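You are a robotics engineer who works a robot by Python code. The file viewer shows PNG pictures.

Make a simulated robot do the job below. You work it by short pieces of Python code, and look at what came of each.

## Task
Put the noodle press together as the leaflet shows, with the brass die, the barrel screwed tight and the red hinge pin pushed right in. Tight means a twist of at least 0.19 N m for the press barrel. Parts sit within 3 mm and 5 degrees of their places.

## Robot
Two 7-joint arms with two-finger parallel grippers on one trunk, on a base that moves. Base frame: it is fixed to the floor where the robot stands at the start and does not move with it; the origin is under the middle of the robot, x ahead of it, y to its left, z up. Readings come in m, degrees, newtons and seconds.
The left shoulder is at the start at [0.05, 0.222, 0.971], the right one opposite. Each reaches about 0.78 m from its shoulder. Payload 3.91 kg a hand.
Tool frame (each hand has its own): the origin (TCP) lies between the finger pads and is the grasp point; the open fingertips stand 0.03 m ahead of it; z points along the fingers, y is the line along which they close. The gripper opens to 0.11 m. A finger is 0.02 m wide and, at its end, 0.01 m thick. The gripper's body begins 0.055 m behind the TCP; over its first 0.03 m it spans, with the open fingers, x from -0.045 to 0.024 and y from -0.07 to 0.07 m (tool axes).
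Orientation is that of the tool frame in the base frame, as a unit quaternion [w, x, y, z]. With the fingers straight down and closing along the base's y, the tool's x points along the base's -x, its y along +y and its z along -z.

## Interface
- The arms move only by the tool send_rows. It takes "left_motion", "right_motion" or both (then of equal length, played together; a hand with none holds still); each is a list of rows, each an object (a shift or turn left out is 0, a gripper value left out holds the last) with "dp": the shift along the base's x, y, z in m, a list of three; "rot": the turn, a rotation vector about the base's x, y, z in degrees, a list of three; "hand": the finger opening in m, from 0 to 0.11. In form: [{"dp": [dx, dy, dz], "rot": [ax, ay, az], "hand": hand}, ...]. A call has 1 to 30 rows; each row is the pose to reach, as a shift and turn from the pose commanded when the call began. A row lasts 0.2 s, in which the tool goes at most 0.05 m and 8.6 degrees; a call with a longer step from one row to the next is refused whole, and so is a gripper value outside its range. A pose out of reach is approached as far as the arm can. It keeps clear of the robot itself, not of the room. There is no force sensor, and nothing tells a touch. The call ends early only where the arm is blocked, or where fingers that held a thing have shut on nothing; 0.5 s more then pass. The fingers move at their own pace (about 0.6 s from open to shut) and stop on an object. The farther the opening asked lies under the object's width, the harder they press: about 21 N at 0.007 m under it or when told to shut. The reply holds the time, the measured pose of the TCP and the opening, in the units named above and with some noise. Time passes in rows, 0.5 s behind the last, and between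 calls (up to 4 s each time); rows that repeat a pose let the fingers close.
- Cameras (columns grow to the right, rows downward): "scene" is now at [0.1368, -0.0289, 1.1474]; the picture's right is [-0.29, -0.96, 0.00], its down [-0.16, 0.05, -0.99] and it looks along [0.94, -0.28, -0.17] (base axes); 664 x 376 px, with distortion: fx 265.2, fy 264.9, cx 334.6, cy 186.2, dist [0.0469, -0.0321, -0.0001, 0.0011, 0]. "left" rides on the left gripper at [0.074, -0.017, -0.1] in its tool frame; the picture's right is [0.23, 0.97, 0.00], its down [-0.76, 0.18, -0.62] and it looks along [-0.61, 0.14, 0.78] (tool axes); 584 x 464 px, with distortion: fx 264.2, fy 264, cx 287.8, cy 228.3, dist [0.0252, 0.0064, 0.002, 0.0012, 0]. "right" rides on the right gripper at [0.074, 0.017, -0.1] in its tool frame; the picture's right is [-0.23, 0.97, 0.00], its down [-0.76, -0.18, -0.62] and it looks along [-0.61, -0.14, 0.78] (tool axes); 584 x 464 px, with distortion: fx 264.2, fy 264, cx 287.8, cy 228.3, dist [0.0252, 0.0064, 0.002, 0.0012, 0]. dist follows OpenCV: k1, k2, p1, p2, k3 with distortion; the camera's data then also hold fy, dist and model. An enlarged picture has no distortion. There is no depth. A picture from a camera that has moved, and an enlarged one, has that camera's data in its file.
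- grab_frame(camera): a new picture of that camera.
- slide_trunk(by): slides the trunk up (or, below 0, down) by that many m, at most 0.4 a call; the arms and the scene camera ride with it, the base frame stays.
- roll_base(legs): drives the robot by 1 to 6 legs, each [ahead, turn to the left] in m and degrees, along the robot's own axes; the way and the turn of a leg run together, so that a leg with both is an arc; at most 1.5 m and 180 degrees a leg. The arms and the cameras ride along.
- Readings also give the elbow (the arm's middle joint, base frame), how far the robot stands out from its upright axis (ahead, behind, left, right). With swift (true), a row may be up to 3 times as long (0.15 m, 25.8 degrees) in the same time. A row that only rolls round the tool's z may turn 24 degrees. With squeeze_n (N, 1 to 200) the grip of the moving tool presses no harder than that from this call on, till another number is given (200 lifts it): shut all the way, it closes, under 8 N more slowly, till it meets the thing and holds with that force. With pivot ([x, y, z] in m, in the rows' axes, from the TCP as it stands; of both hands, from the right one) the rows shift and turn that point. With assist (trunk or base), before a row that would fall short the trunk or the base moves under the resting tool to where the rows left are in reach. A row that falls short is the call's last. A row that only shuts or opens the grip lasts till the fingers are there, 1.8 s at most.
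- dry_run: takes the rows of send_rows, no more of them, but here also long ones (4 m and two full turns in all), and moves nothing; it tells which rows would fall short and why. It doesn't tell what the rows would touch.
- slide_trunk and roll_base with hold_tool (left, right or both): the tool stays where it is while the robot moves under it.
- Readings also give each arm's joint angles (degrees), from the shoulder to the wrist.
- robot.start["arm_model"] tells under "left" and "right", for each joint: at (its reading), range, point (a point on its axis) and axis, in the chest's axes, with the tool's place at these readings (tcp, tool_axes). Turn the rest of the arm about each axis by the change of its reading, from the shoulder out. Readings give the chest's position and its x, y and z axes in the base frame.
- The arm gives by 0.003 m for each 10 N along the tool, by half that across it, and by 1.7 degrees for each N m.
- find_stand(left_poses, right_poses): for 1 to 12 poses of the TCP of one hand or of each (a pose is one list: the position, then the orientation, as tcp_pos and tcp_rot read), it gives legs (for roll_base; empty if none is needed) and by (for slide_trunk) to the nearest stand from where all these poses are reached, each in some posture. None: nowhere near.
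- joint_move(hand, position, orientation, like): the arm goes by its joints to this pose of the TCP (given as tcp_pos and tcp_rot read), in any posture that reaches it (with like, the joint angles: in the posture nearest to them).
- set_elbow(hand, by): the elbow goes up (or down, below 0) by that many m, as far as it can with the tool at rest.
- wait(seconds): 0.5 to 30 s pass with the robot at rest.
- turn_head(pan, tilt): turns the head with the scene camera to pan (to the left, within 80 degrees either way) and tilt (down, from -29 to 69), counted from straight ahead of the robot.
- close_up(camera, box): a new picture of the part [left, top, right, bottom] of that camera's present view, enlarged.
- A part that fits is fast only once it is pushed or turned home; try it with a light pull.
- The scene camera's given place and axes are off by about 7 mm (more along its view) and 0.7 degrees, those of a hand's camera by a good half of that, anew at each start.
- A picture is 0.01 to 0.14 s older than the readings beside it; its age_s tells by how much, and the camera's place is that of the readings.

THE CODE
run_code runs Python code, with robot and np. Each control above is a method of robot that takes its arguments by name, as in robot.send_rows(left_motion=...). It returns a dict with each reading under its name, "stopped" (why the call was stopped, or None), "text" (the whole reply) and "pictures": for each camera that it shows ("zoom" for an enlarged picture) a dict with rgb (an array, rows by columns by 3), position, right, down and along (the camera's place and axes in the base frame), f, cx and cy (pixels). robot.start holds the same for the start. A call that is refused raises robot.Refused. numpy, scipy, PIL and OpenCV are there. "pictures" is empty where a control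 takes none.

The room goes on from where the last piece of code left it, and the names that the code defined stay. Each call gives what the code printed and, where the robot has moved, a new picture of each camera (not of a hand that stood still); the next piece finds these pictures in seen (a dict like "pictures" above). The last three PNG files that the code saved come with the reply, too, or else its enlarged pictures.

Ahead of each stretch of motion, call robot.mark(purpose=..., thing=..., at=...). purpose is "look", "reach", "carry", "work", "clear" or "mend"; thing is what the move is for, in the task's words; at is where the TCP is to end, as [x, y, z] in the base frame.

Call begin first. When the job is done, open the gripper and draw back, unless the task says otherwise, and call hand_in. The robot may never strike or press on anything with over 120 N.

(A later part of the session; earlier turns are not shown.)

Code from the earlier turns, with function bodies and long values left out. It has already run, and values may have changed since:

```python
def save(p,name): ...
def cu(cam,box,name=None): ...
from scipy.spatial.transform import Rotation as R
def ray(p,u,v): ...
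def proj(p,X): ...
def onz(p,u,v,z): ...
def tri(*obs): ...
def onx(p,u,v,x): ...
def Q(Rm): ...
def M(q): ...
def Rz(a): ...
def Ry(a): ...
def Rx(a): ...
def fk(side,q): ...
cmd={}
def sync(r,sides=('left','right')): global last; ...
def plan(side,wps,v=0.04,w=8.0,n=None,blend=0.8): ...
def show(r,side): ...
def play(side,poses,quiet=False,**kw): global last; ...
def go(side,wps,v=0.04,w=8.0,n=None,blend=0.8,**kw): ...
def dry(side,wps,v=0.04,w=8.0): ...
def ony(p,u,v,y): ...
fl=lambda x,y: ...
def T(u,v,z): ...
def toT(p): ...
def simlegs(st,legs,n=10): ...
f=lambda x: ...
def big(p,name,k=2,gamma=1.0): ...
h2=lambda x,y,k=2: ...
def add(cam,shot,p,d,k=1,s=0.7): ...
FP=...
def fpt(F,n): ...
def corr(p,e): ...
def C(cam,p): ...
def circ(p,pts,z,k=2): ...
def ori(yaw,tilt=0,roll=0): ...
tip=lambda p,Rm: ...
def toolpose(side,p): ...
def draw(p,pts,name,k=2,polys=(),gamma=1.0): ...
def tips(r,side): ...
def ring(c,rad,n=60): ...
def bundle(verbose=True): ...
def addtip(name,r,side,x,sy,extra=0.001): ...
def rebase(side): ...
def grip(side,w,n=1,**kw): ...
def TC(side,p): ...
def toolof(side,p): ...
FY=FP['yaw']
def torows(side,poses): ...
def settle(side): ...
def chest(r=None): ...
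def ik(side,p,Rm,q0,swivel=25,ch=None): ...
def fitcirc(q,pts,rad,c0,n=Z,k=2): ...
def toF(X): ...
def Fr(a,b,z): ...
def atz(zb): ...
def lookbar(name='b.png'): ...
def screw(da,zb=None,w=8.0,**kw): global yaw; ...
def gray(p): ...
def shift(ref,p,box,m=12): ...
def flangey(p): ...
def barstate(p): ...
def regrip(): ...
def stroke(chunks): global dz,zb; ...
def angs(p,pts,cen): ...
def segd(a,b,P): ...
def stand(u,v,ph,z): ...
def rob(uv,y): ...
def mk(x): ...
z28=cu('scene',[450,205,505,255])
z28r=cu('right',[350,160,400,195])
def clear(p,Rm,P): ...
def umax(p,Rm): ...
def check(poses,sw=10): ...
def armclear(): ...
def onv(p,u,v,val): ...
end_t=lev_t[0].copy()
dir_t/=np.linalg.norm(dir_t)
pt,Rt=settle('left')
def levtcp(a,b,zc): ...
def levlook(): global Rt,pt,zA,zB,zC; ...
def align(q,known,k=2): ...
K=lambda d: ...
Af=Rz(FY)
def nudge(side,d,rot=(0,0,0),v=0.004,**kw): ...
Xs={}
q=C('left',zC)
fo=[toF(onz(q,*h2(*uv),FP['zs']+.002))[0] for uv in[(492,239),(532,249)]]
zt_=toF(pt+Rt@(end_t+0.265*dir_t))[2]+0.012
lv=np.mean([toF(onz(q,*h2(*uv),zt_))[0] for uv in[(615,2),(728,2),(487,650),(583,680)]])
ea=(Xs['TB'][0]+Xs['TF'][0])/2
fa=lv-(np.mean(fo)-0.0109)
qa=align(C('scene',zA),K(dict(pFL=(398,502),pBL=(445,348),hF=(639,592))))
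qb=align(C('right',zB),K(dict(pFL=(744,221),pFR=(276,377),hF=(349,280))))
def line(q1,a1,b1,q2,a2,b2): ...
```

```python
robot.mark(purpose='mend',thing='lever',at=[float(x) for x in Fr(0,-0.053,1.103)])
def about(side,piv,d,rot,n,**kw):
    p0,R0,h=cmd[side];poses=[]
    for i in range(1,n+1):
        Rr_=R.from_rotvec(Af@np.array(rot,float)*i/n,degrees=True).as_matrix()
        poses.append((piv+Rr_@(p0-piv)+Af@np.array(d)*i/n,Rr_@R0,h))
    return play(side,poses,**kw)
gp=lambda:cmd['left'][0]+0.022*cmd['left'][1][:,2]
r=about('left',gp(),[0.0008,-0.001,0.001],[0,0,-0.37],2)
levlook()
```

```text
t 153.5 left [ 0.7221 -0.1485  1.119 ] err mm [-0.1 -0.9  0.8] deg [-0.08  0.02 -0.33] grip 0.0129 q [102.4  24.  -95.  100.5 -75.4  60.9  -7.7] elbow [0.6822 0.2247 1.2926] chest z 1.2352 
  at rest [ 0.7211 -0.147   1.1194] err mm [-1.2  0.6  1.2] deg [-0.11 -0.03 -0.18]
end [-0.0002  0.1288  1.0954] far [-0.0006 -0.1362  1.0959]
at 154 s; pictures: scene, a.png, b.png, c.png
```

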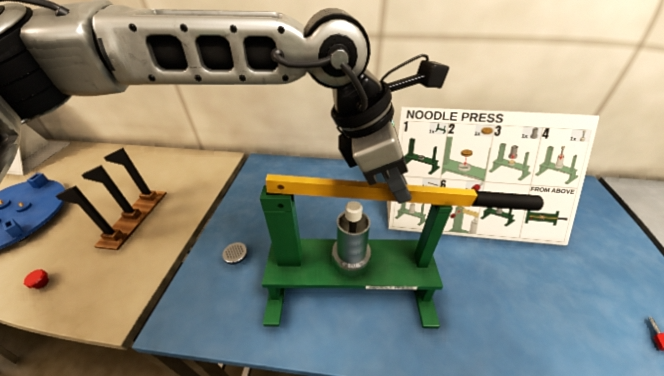

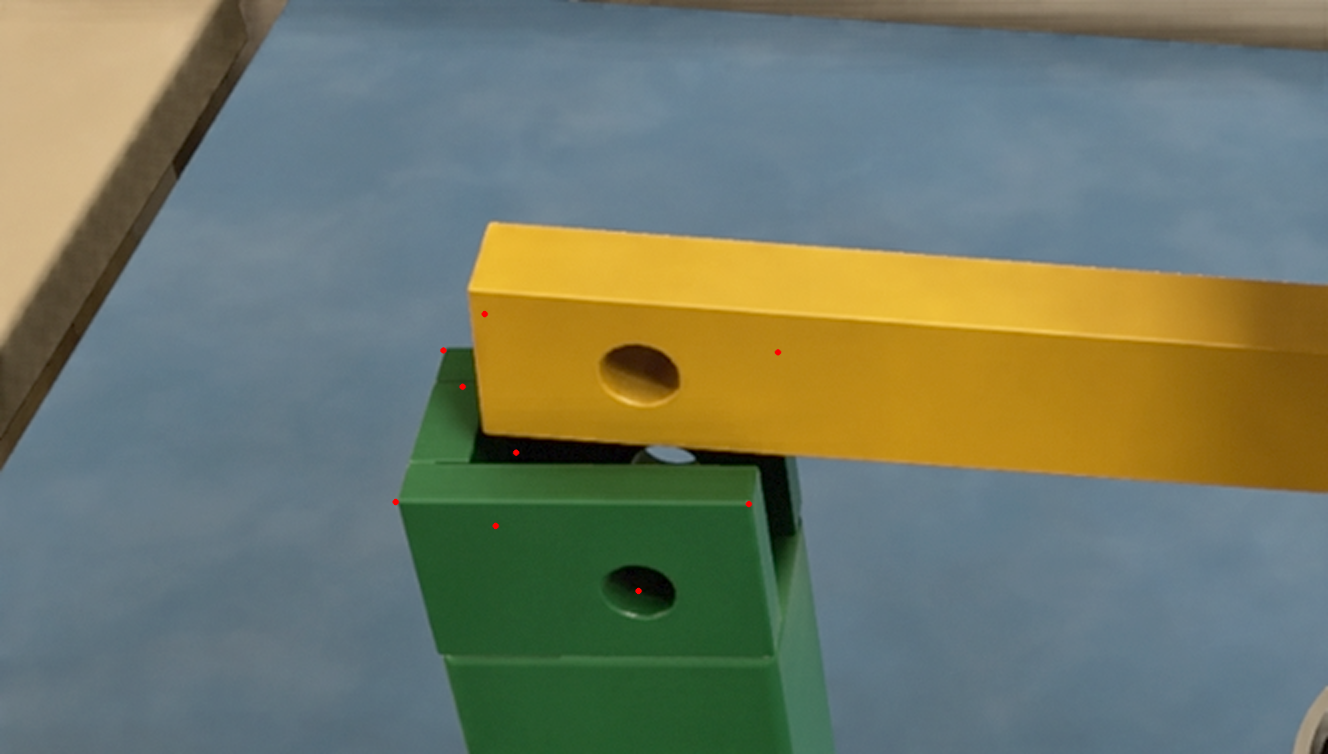

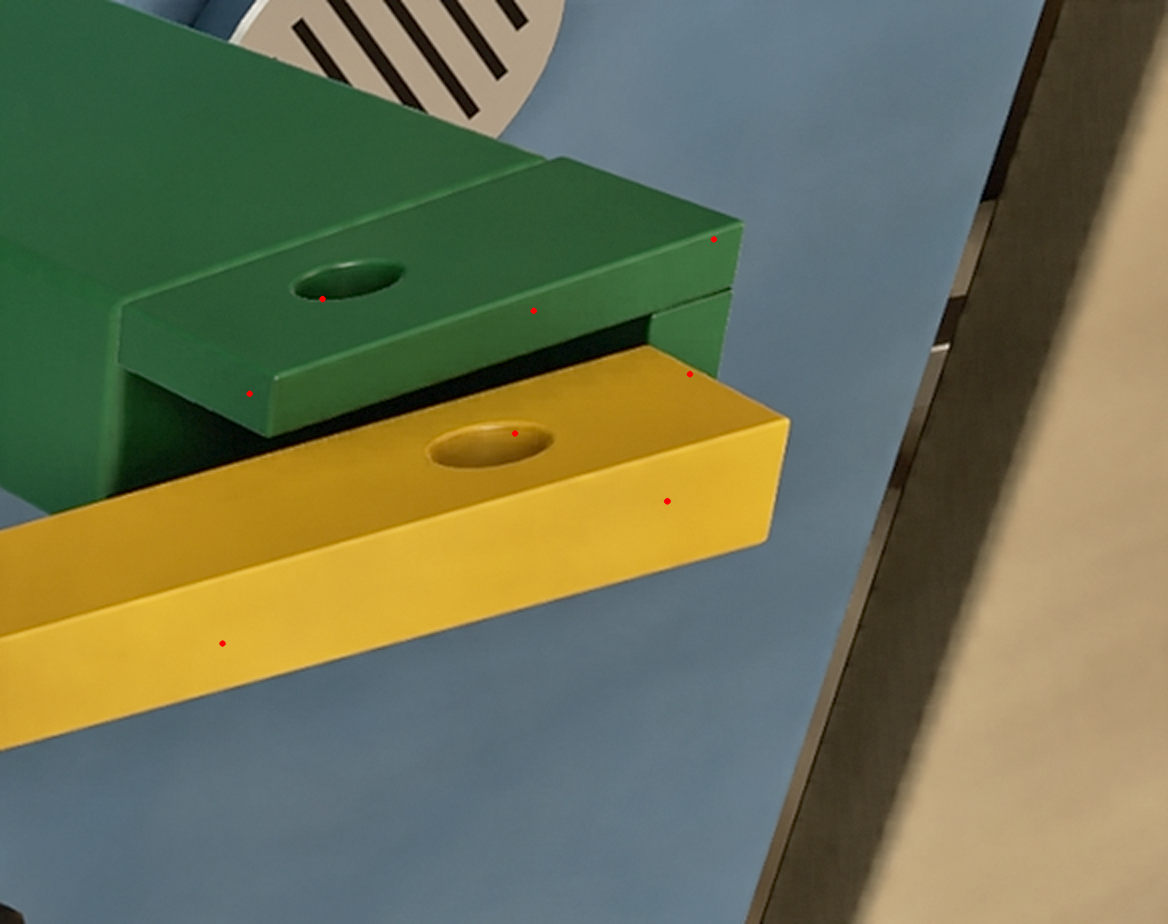

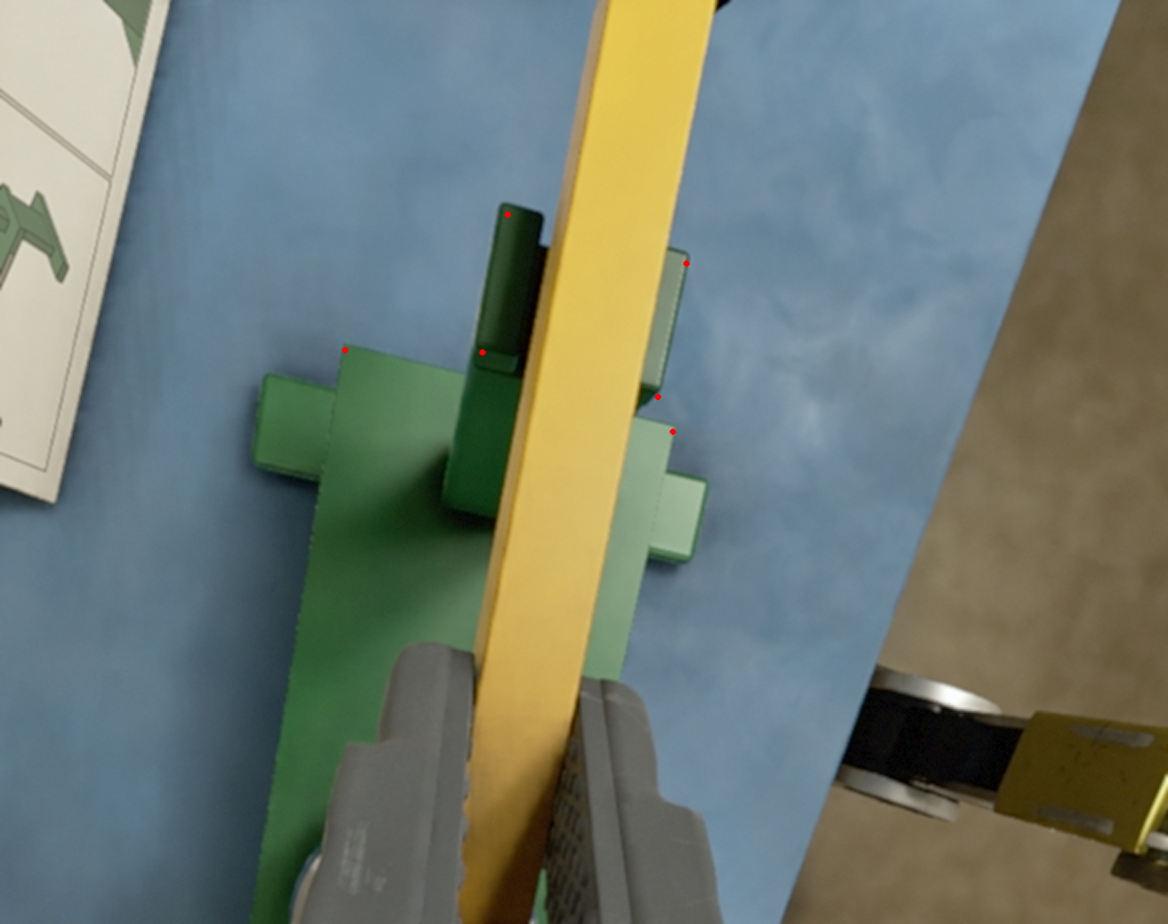

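```python
qa=align(C('scene',zA),K(dict(pFL=(398,502),pBL=(445,348),hF=(639,592))))
qb=align(C('right',zB),K(dict(pFL=(744,222),pFR=(276,377),hF=(348,281))))
for n,a,b in[('TB',(489,222),(767,541)),('TF',(468,290),(789,419)),('BF',(483,433),(650,346)),('hole',(640,375),(490,444))]:
    X,e=tri((qa,*h2(*a)),(qb,*h2(*b)));Xs[n]=toF(X);print(n,toF(X),np.round(e,4))
ea=(Xs['TB'][0]+Xs['TF'][0])/2;print(ea)
if abs(ea)<0.0009:
    r=about('left',Fr(0,-0.133,1.09),[0,0,0],[-1.5,0,0],3)
    levlook()
```

```text
align [-0.24 -0.01] 1.0
   align [-2.96  1.8 ] 1.1
TB [0.0069 0.1261 1.1222] [0.0001 0.0001]
TF [-0.0059  0.1261  1.122 ] [0.0001 0.0001]
BF [-0.0057  0.1283  1.0984] [0. 0.]
hole [-0.0062  0.1072  1.1087] [0. 0.]
0.0005095907086645479
t 154.5 left [ 0.7221 -0.1476  1.1173] err mm [-0.2 -0.7  1.1] deg [ 0.26 -0.   -0.25] grip 0.0129 q [101.7  24.7 -94.8 101.  -75.8  59.9  -7.9] elbow [0.6839 0.2269 1.288 ] chest z 1.2352 
  at rest [ 0.7209 -0.1478  1.1165] err mm [-1.3 -1.   0.3] deg [ 0.29 -0.03 -0.19]
end [-0.0003  0.1275  1.089 ] far [-0.0007 -0.1375  1.0946]
at 155 s; pictures: scene, a.png, b.png, c.png
```

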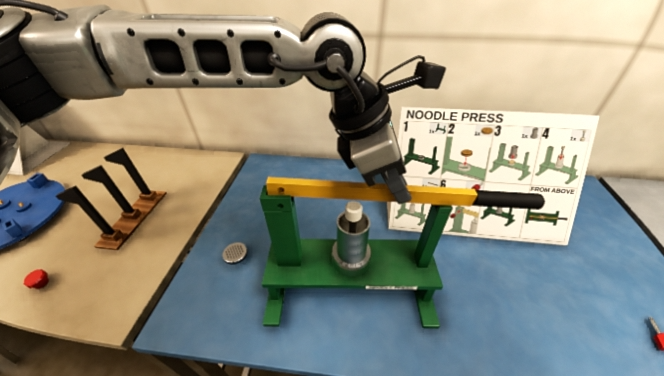

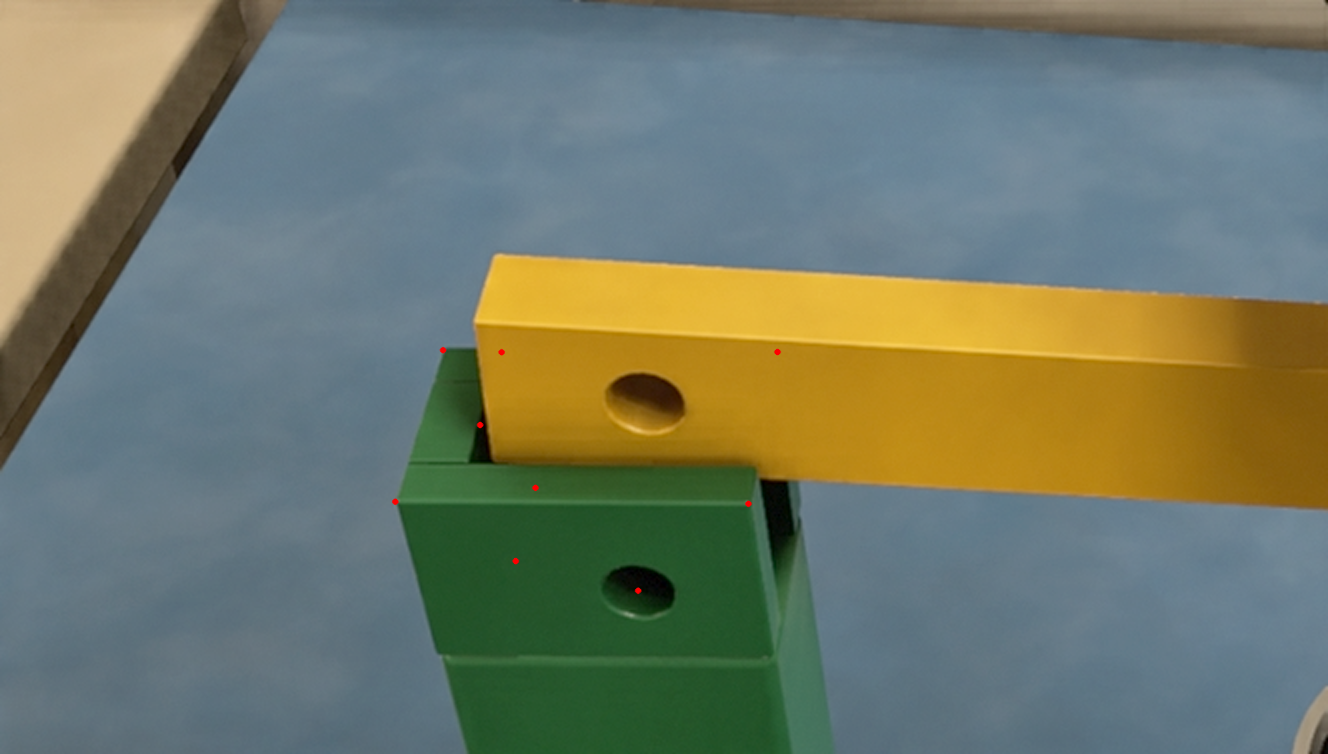

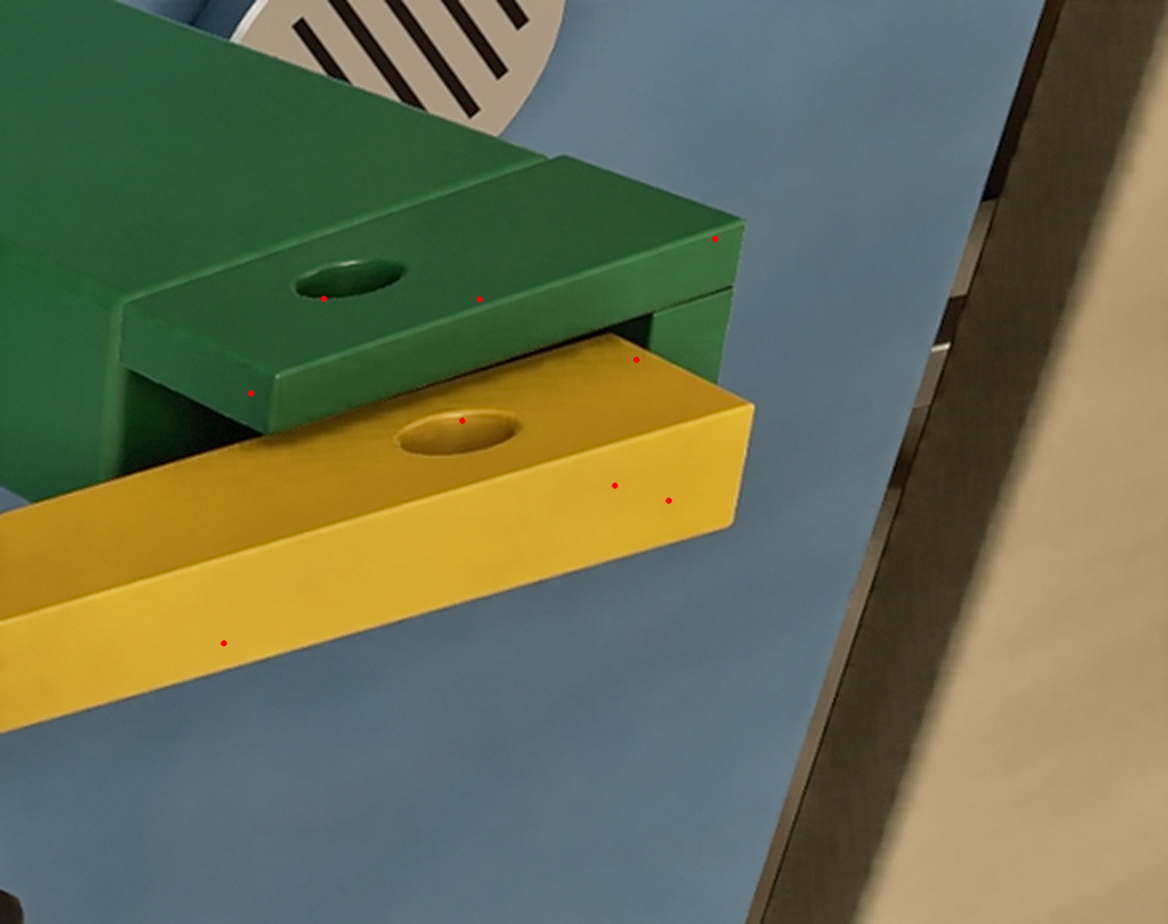

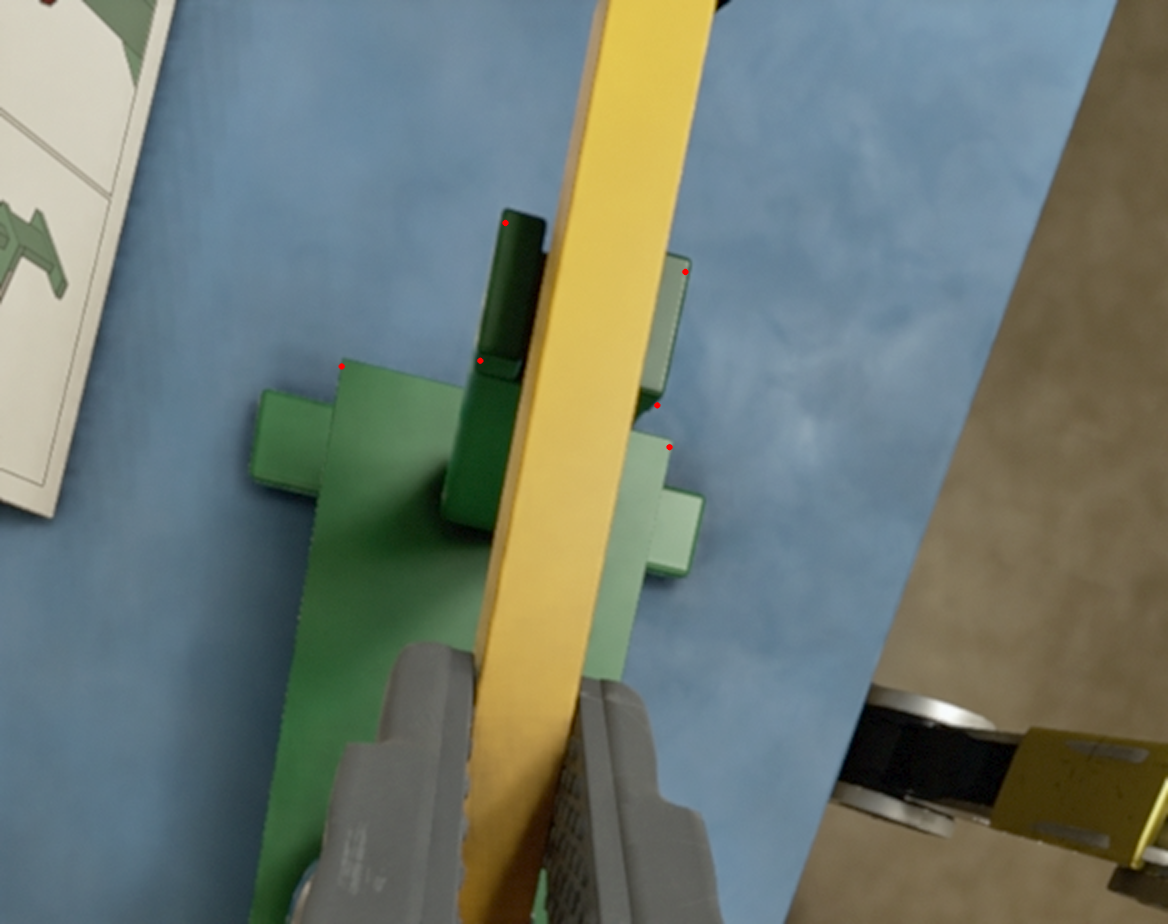

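```python
robot.mark(purpose='carry',thing='lever',at=[float(x) for x in Fr(0,-0.053,1.103)])
r=about('left',Fr(0,-0.133,1.09),[0.0006,0,-0.001],[-3.4,0,0.08],4)
r=nudge('left',[0,0,-0.004],v=0.002)
levlook()
```

```text
t 155.8 left [ 0.7235 -0.1458  1.1112] err mm [ 0.7 -0.3  0.6] deg [ 0.12 -0.09 -0.33] grip 0.0129 q [ 99.7  27.1 -94.6 102.9 -77.3  56.2  -8.5] elbow [0.6841 0.24   1.2814] chest z 1.2352 
t 156.8 left [ 0.7228 -0.1471  1.1053] err mm [-0.  -1.6 -1.3] deg [ 0.04 -0.12 -0.15] grip 0.0129 q [ 99.3  27.1 -95.  103.1 -78.   55.6  -8.2] elbow [0.6861 0.2389 1.2769] chest z 1.2352 
  at rest [ 0.7229 -0.1459  1.1065] err mm [ 0.1 -0.4 -0.1] deg [ 0.15 -0.12 -0.1 ]
end [0.0012 0.1274 1.0677] far [ 0.0015 -0.1367  1.0896]
at 157 s; pictures: scene, left, a.png, b.png, c.png
```

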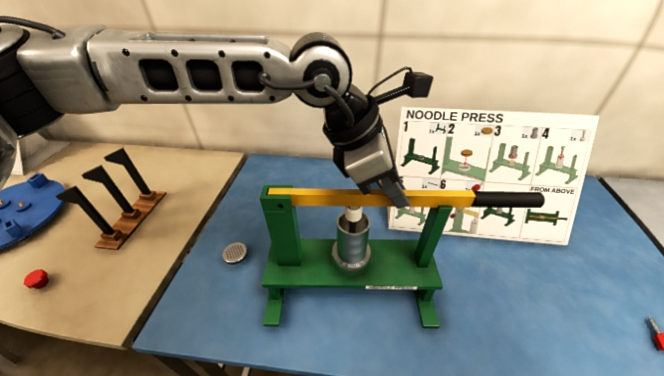

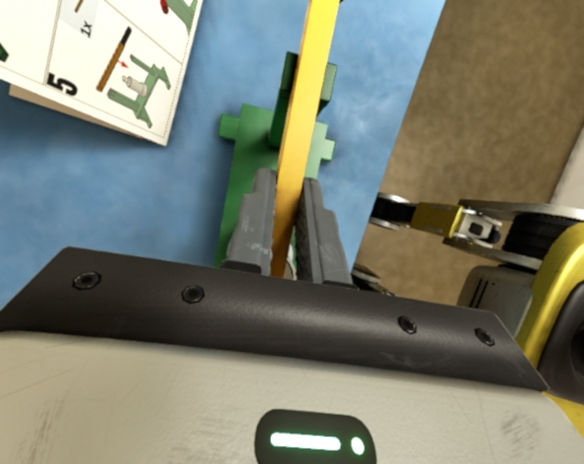

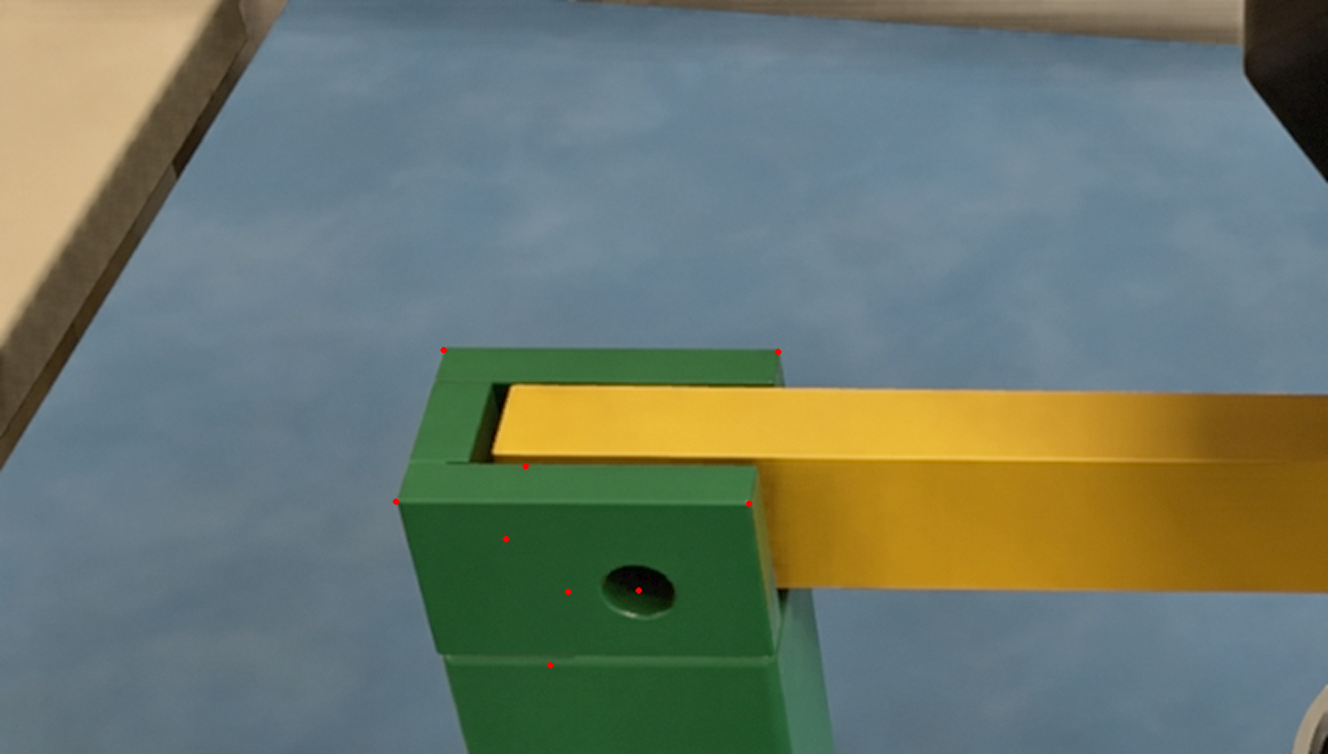

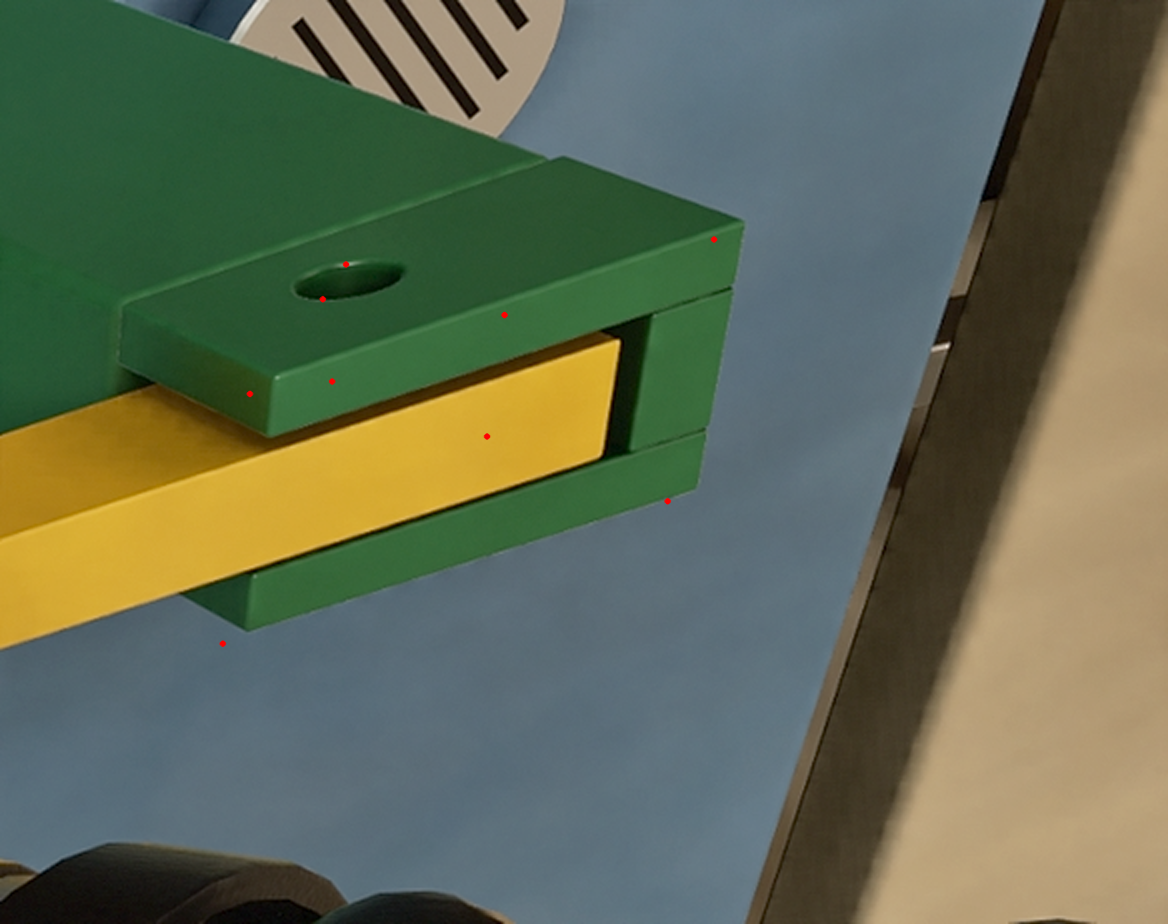

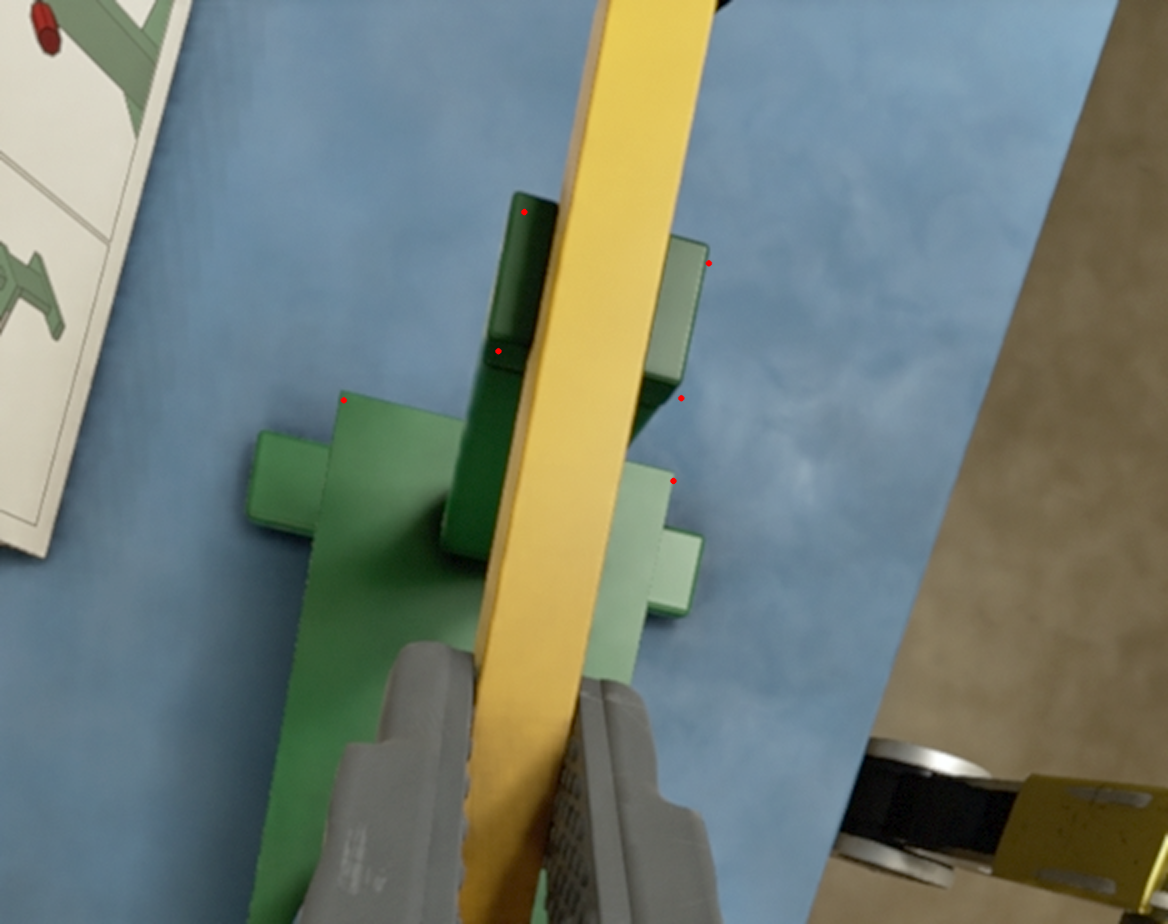

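```python
r=nudge('left',[0,0.003,-0.005],v=0.002)
levlook()
```

```text
t 157.9 left [ 0.7222 -0.1443  1.1033] err mm [-0.7 -1.8  1.7] deg [-0.48 -0.26 -0.1 ] grip 0.0129 q [ 98.7  27.8 -95.1 103.7 -78.4  55.   -8.5] elbow [0.6866 0.2427 1.2757] chest z 1.2353 
  at rest [ 0.7228 -0.1429  1.1035] err mm [-0.1 -0.4  1.9] deg [-0.35 -0.16 -0.08]
end [0.0009 0.1301 1.0631] far [ 0.0013 -0.1338  1.0873]
at 158 s; pictures: scene, a.png, b.png, c.png
```

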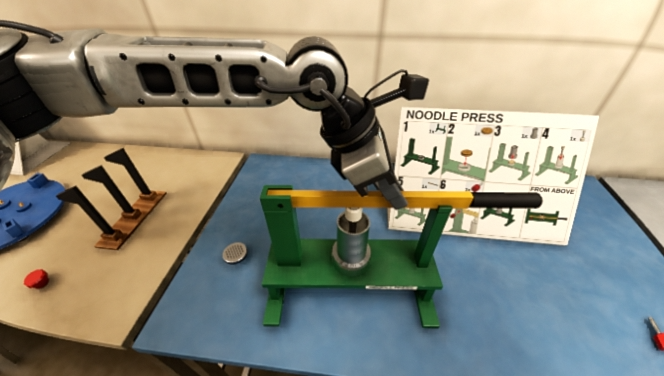

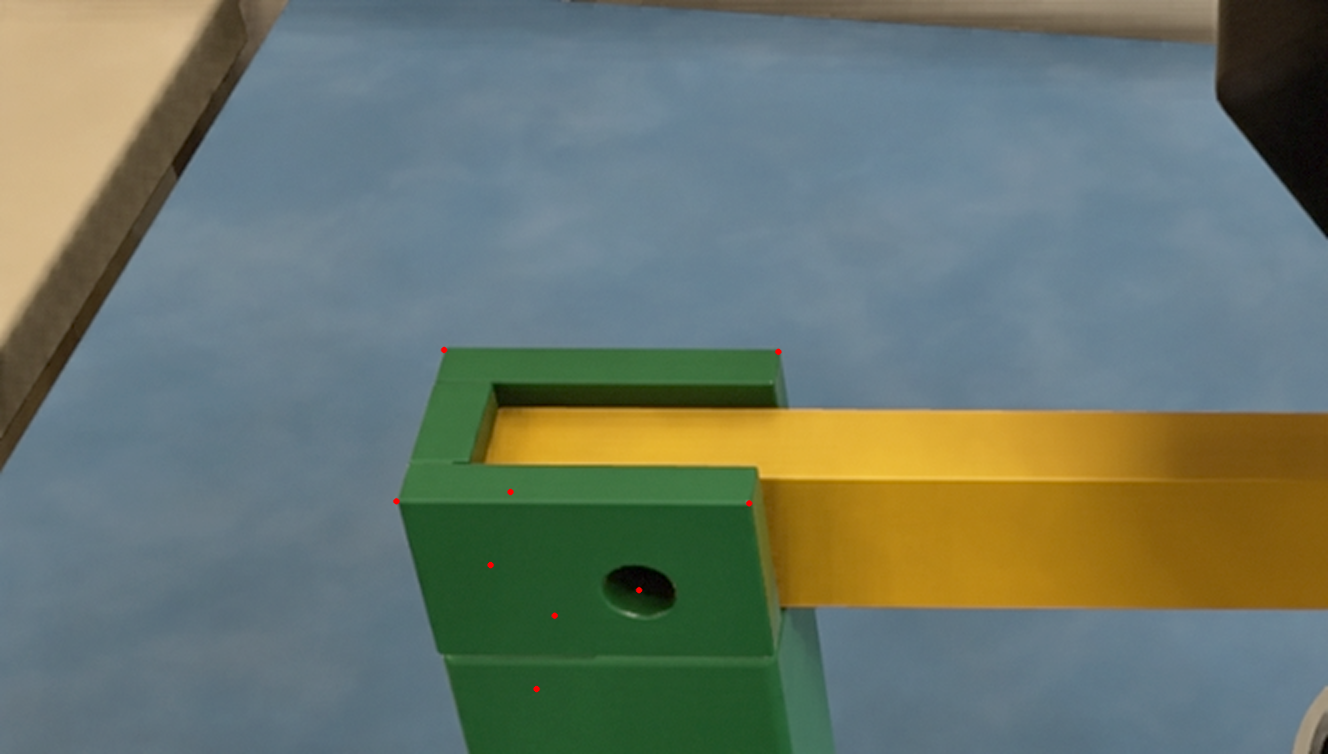

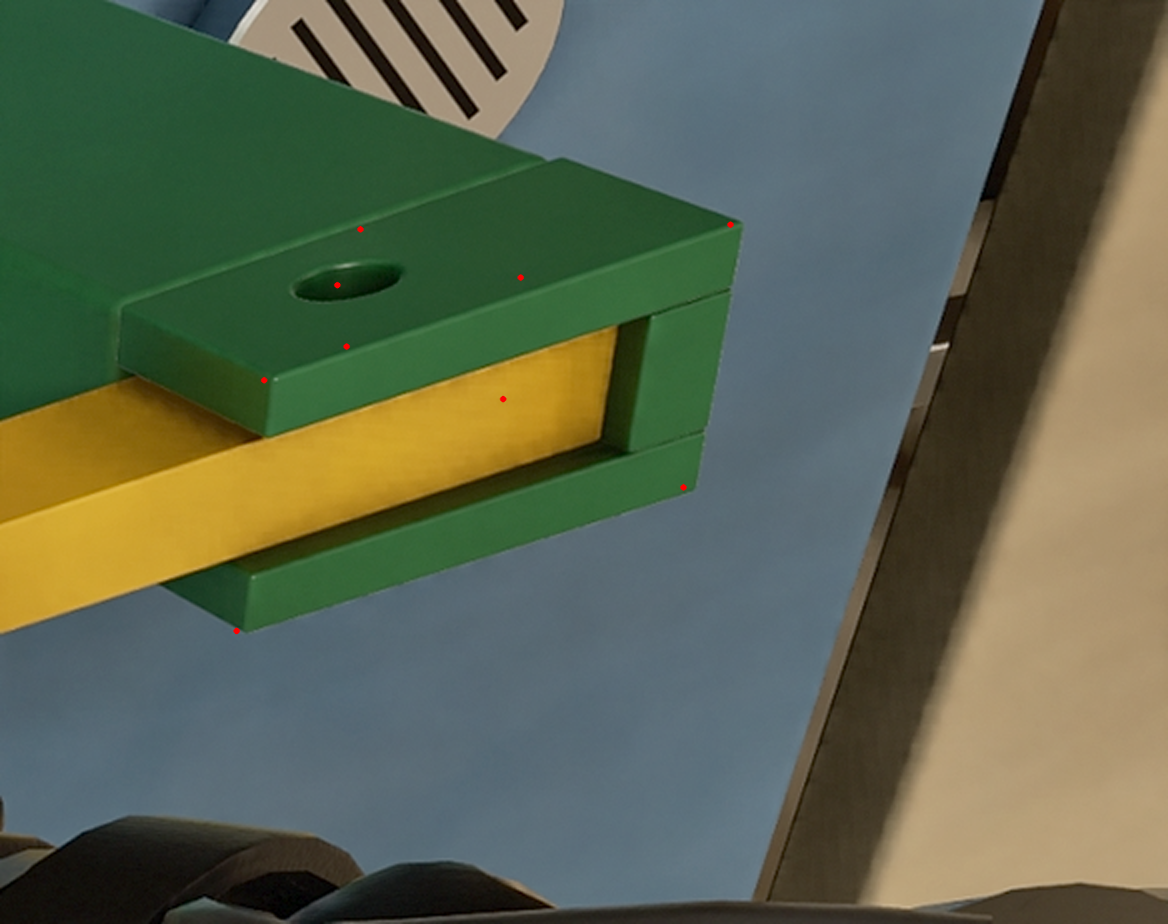

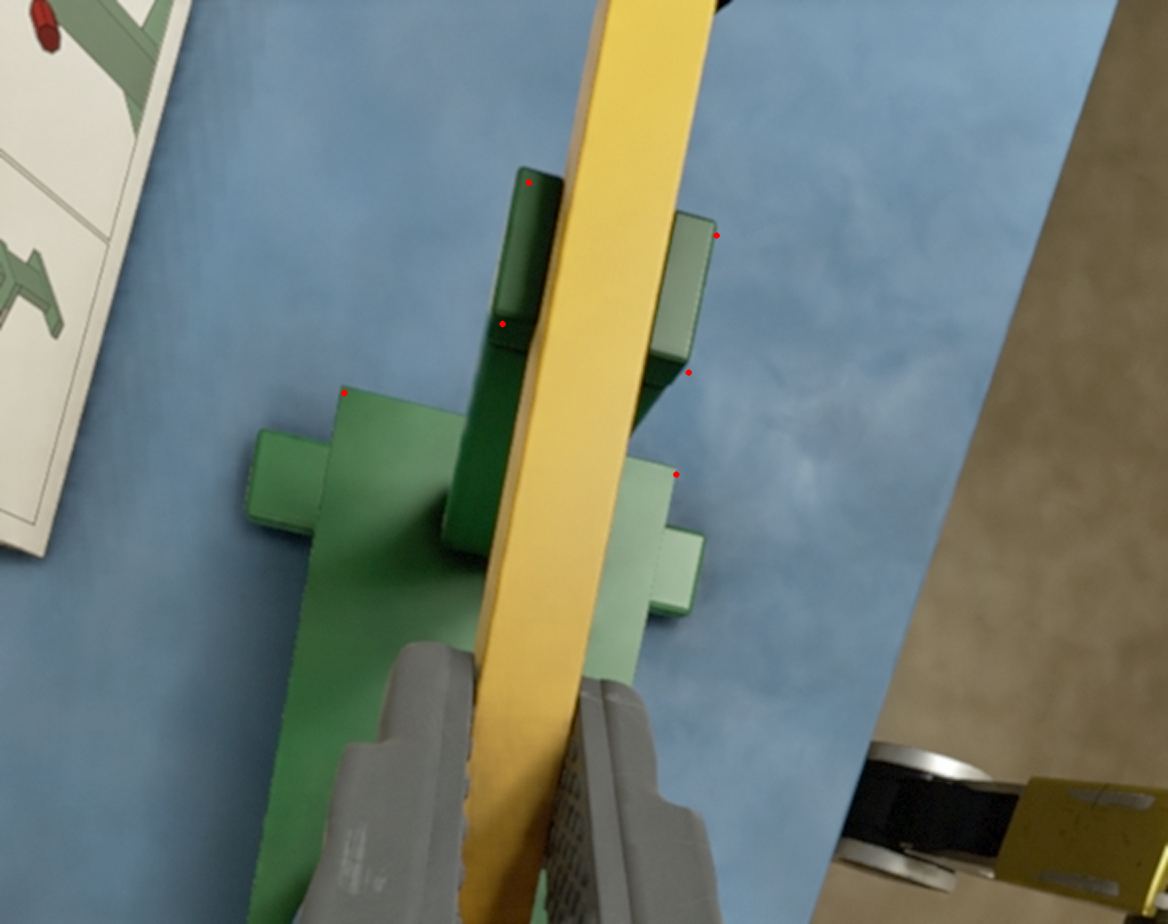

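```python
robot.mark(purpose='clear',thing='lever',at=[float(x) for x in Fr(-0.02,0.23,1.04)])
r=grip('left',0.045)
add('right','r33',zB,dict(pFL=(743,223),pFR=(275,378),hF=(347,282),pBL=(695,489),pBR=(245,632)),2,1.5)
add('scene','s33',zA,dict(pFL=(398,502),pBL=(445,348),hF=(640,592),pBR=(781,350)),2,1.2)
z34=cu('right',[130,122,182,166]);big(z34,'a.png')
z34b=cu('right',[290,20,560,190]);big(z34b,'b.png',gamma=0.8)
for n,a,b in[('tip',(245,119),(409,281)),('back',(392,268),(179,214))]:
    print(n,tri((C('scene',z28),*a),(C('right',z28r),*b)),onz(C('scene',z28),*a,.832),onz(C('right',z28r),*b,.832))
z34c=cu('scene',[240,170,560,300]);big(z34c,'c.png',gamma=0.8)
```

```text
t 159.0 left [ 0.7227 -0.1419  1.1012] err mm [-0.2  0.6 -0.4] deg [ 0.11 -0.24 -0.28] grip 0.0448 q [ 98.7  27.7 -95.3 103.5 -78.5  55.3  -8.5] elbow [0.6843 0.2428 1.2767] chest z 1.2352 
tip (array([ 0.6297, -0.6636,  0.8346]), [0.00046704931012180365, 0.0004670493101218381]) [ 0.6301 -0.6656  0.832 ] [ 0.6315 -0.665   0.832 ]
back (array([ 0.5687, -0.6571,  0.8311]), [0.000579607152463877, 0.0005796071524641642]) [ 0.568  -0.6558  0.832 ] [ 0.5689 -0.6571  0.832 ]
at 159 s; pictures: scene, left, a.png, b.png, c.png
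```

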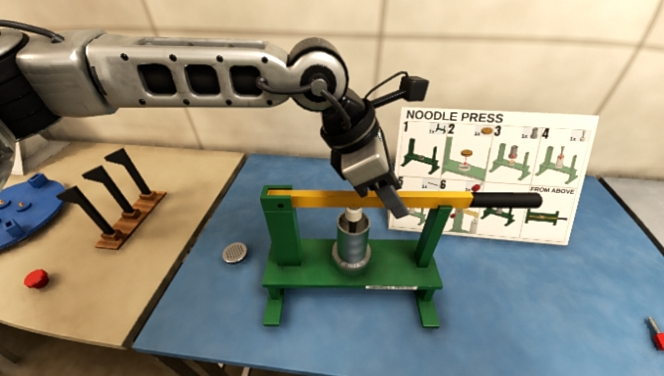

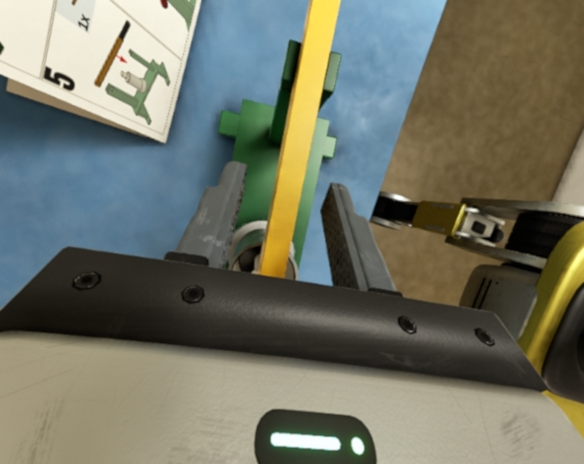

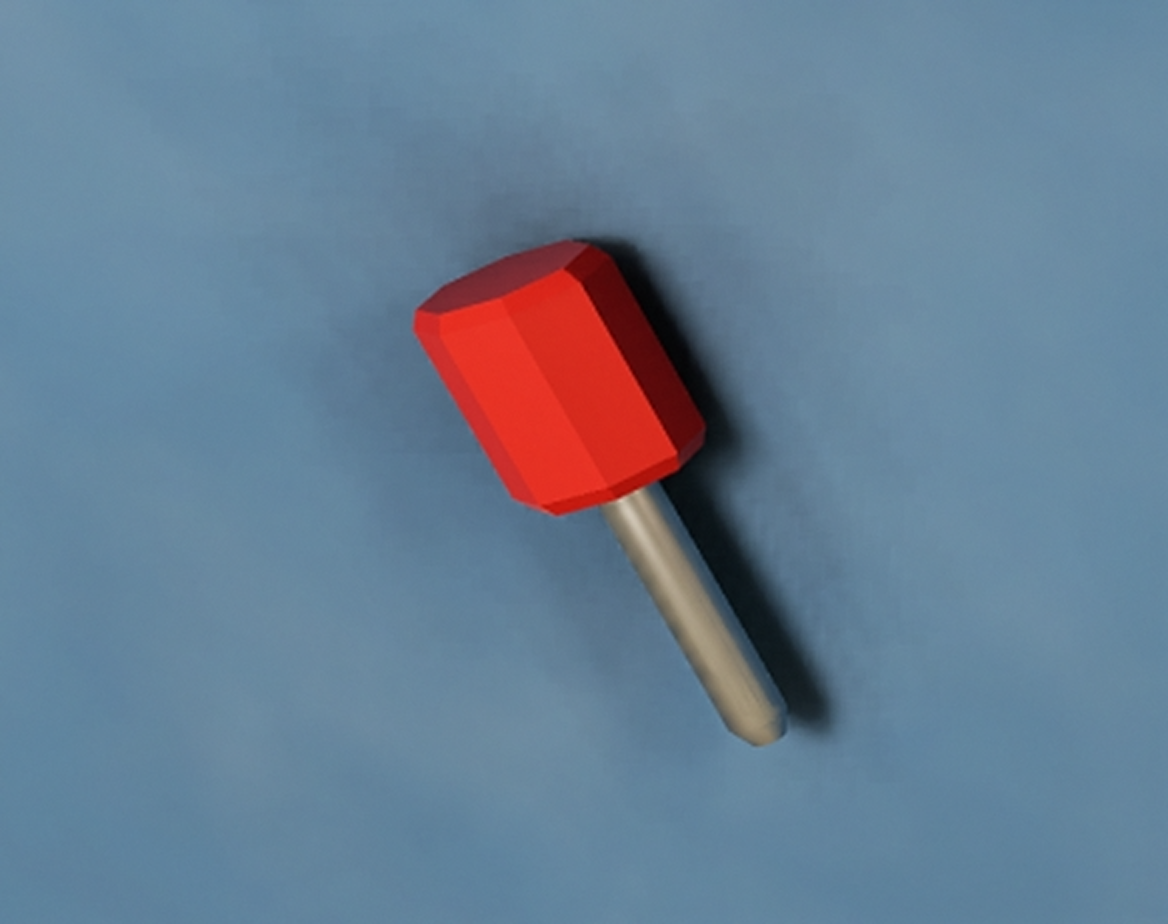

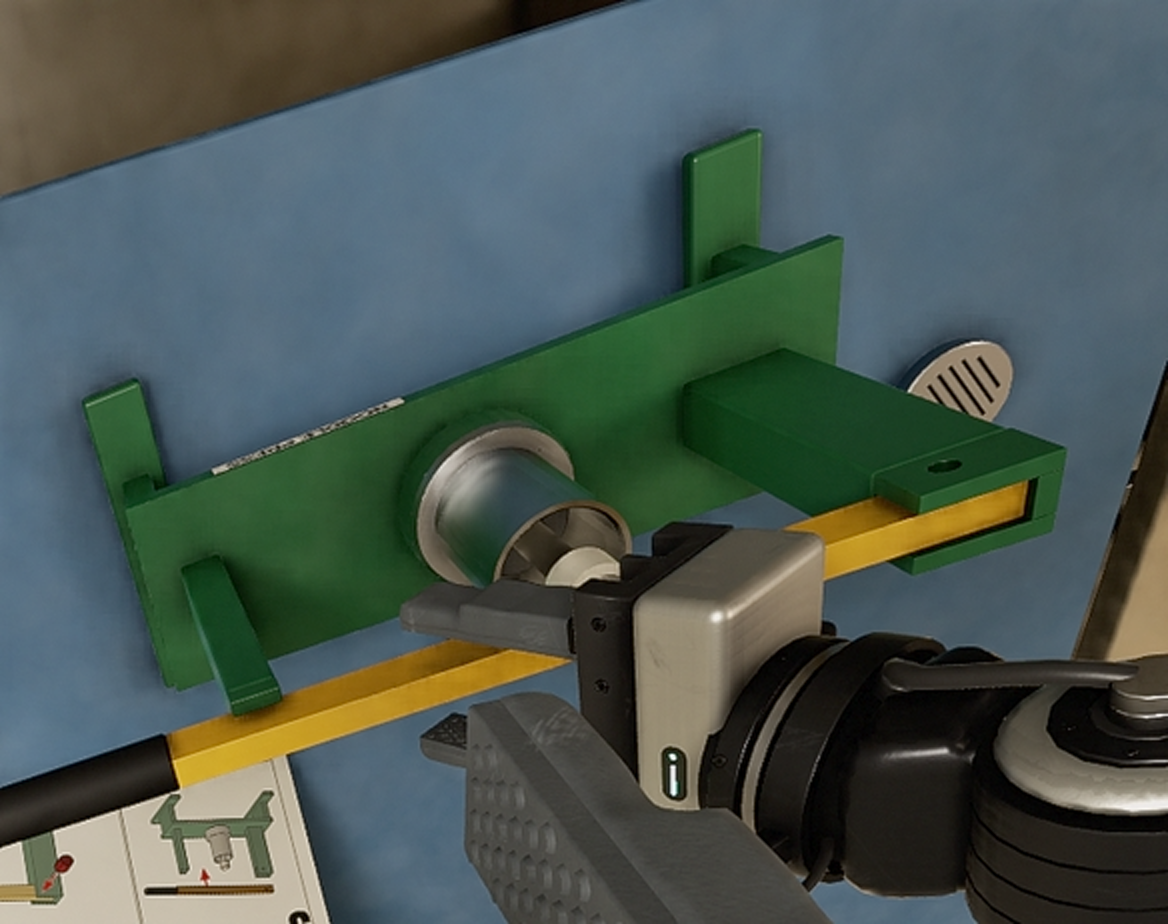

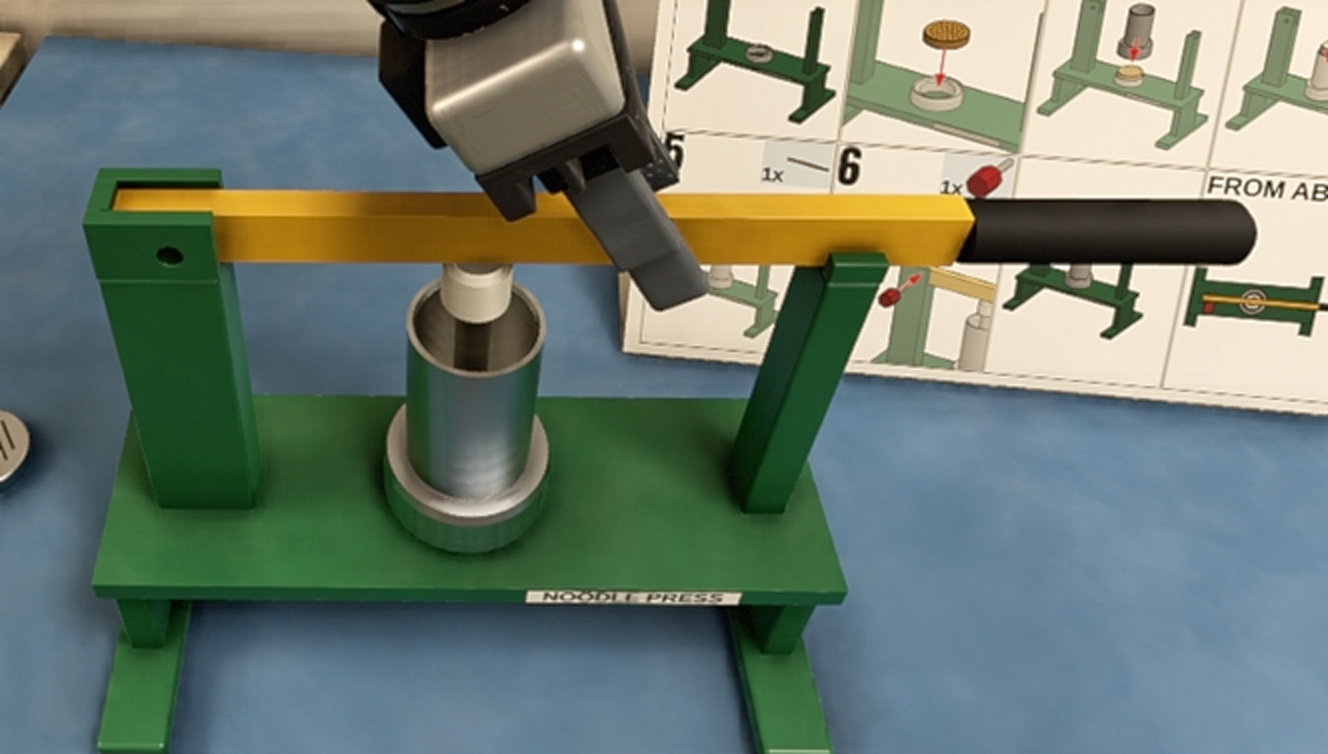

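```python
add('right','r34',z34b,dict(bFL=(844,238),bFR=(128,508),bBR=(178,692),pFL=(1065,448),pFR=(919,496),pBL=(1054,529),pBR=(913,575),hF=(944,466)),2,0.8)
q=C('right',z34);print(onz(q,*h2(768,742),.832),onz(q,*h2(503,277),.832))
rebase('right');rebase('left')
pinb=np.array([0.5688,-0.657,0.832]);pyaw=-8.
Rp=ori(pyaw-180);pp_=pinb+Rz(pyaw)@np.array([0.012,0,0])
wr=[([0.53,-0.50,1.22],ori(-100),0.08),(pp_+[-0.01,0,0.14],ori(pyaw-170),0.065),(pp_+[0,0,0.062],Rp,0.065,0.025)]
p=cmd['left'][0];Rside=ori(90+FY,-85)
wl=[(p+[0,0.02,0.055],None,None,0.025),(Fr(-0.005,0.17,1.18),ori(90+FY,-60),0.06),(Fr(-0.02,0.235,1.12),ori(90+FY,-78),0.06),(Fr(-0.02,0.225,1.04),Rside,0.06,0.03)]
d=dry('left',wl);d=dry('right',wr+[(pp_+[0,0,0.021],None,None)])
print(ik('left',wl[-1][0],Rside,[90,60,-100,100,-60,80,-60],15))
print(len(plan('left',wl)),len(plan('right',wr)))
```

```text
[ 0.629  -0.6686  0.832 ] [ 0.5673 -0.6588  0.832 ]
every row is in reach
right hand would fall short: row 10, 11, 12, 13, 14 (row 10: joint 1, 6 at its end (1 is at the shoulder); short by 0.006 m and 2.0 degrees; another posture of the arm reaches the last pose; with assist the robot looks for a place from which the rows are in reach)
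(array([  46.6015,   80.7056,  -76.5111,  101.7541,   -3.0322,   60.0751, -118.6145]), 0.0, array([[0.3857, 0.1078, 1.2352],
       [0.397 , 0.1712, 1.2352],
       [0.4228, 0.2562, 1.2253],
       [0.4993, 0.4481, 1.1924],
       [0.5765, 0.4201, 1.1461],
       [0.7215, 0.3236, 1.0566],
       [0.7192, 0.2689, 1.0518]]))
14 26
at 159 s; pictures: scene
```

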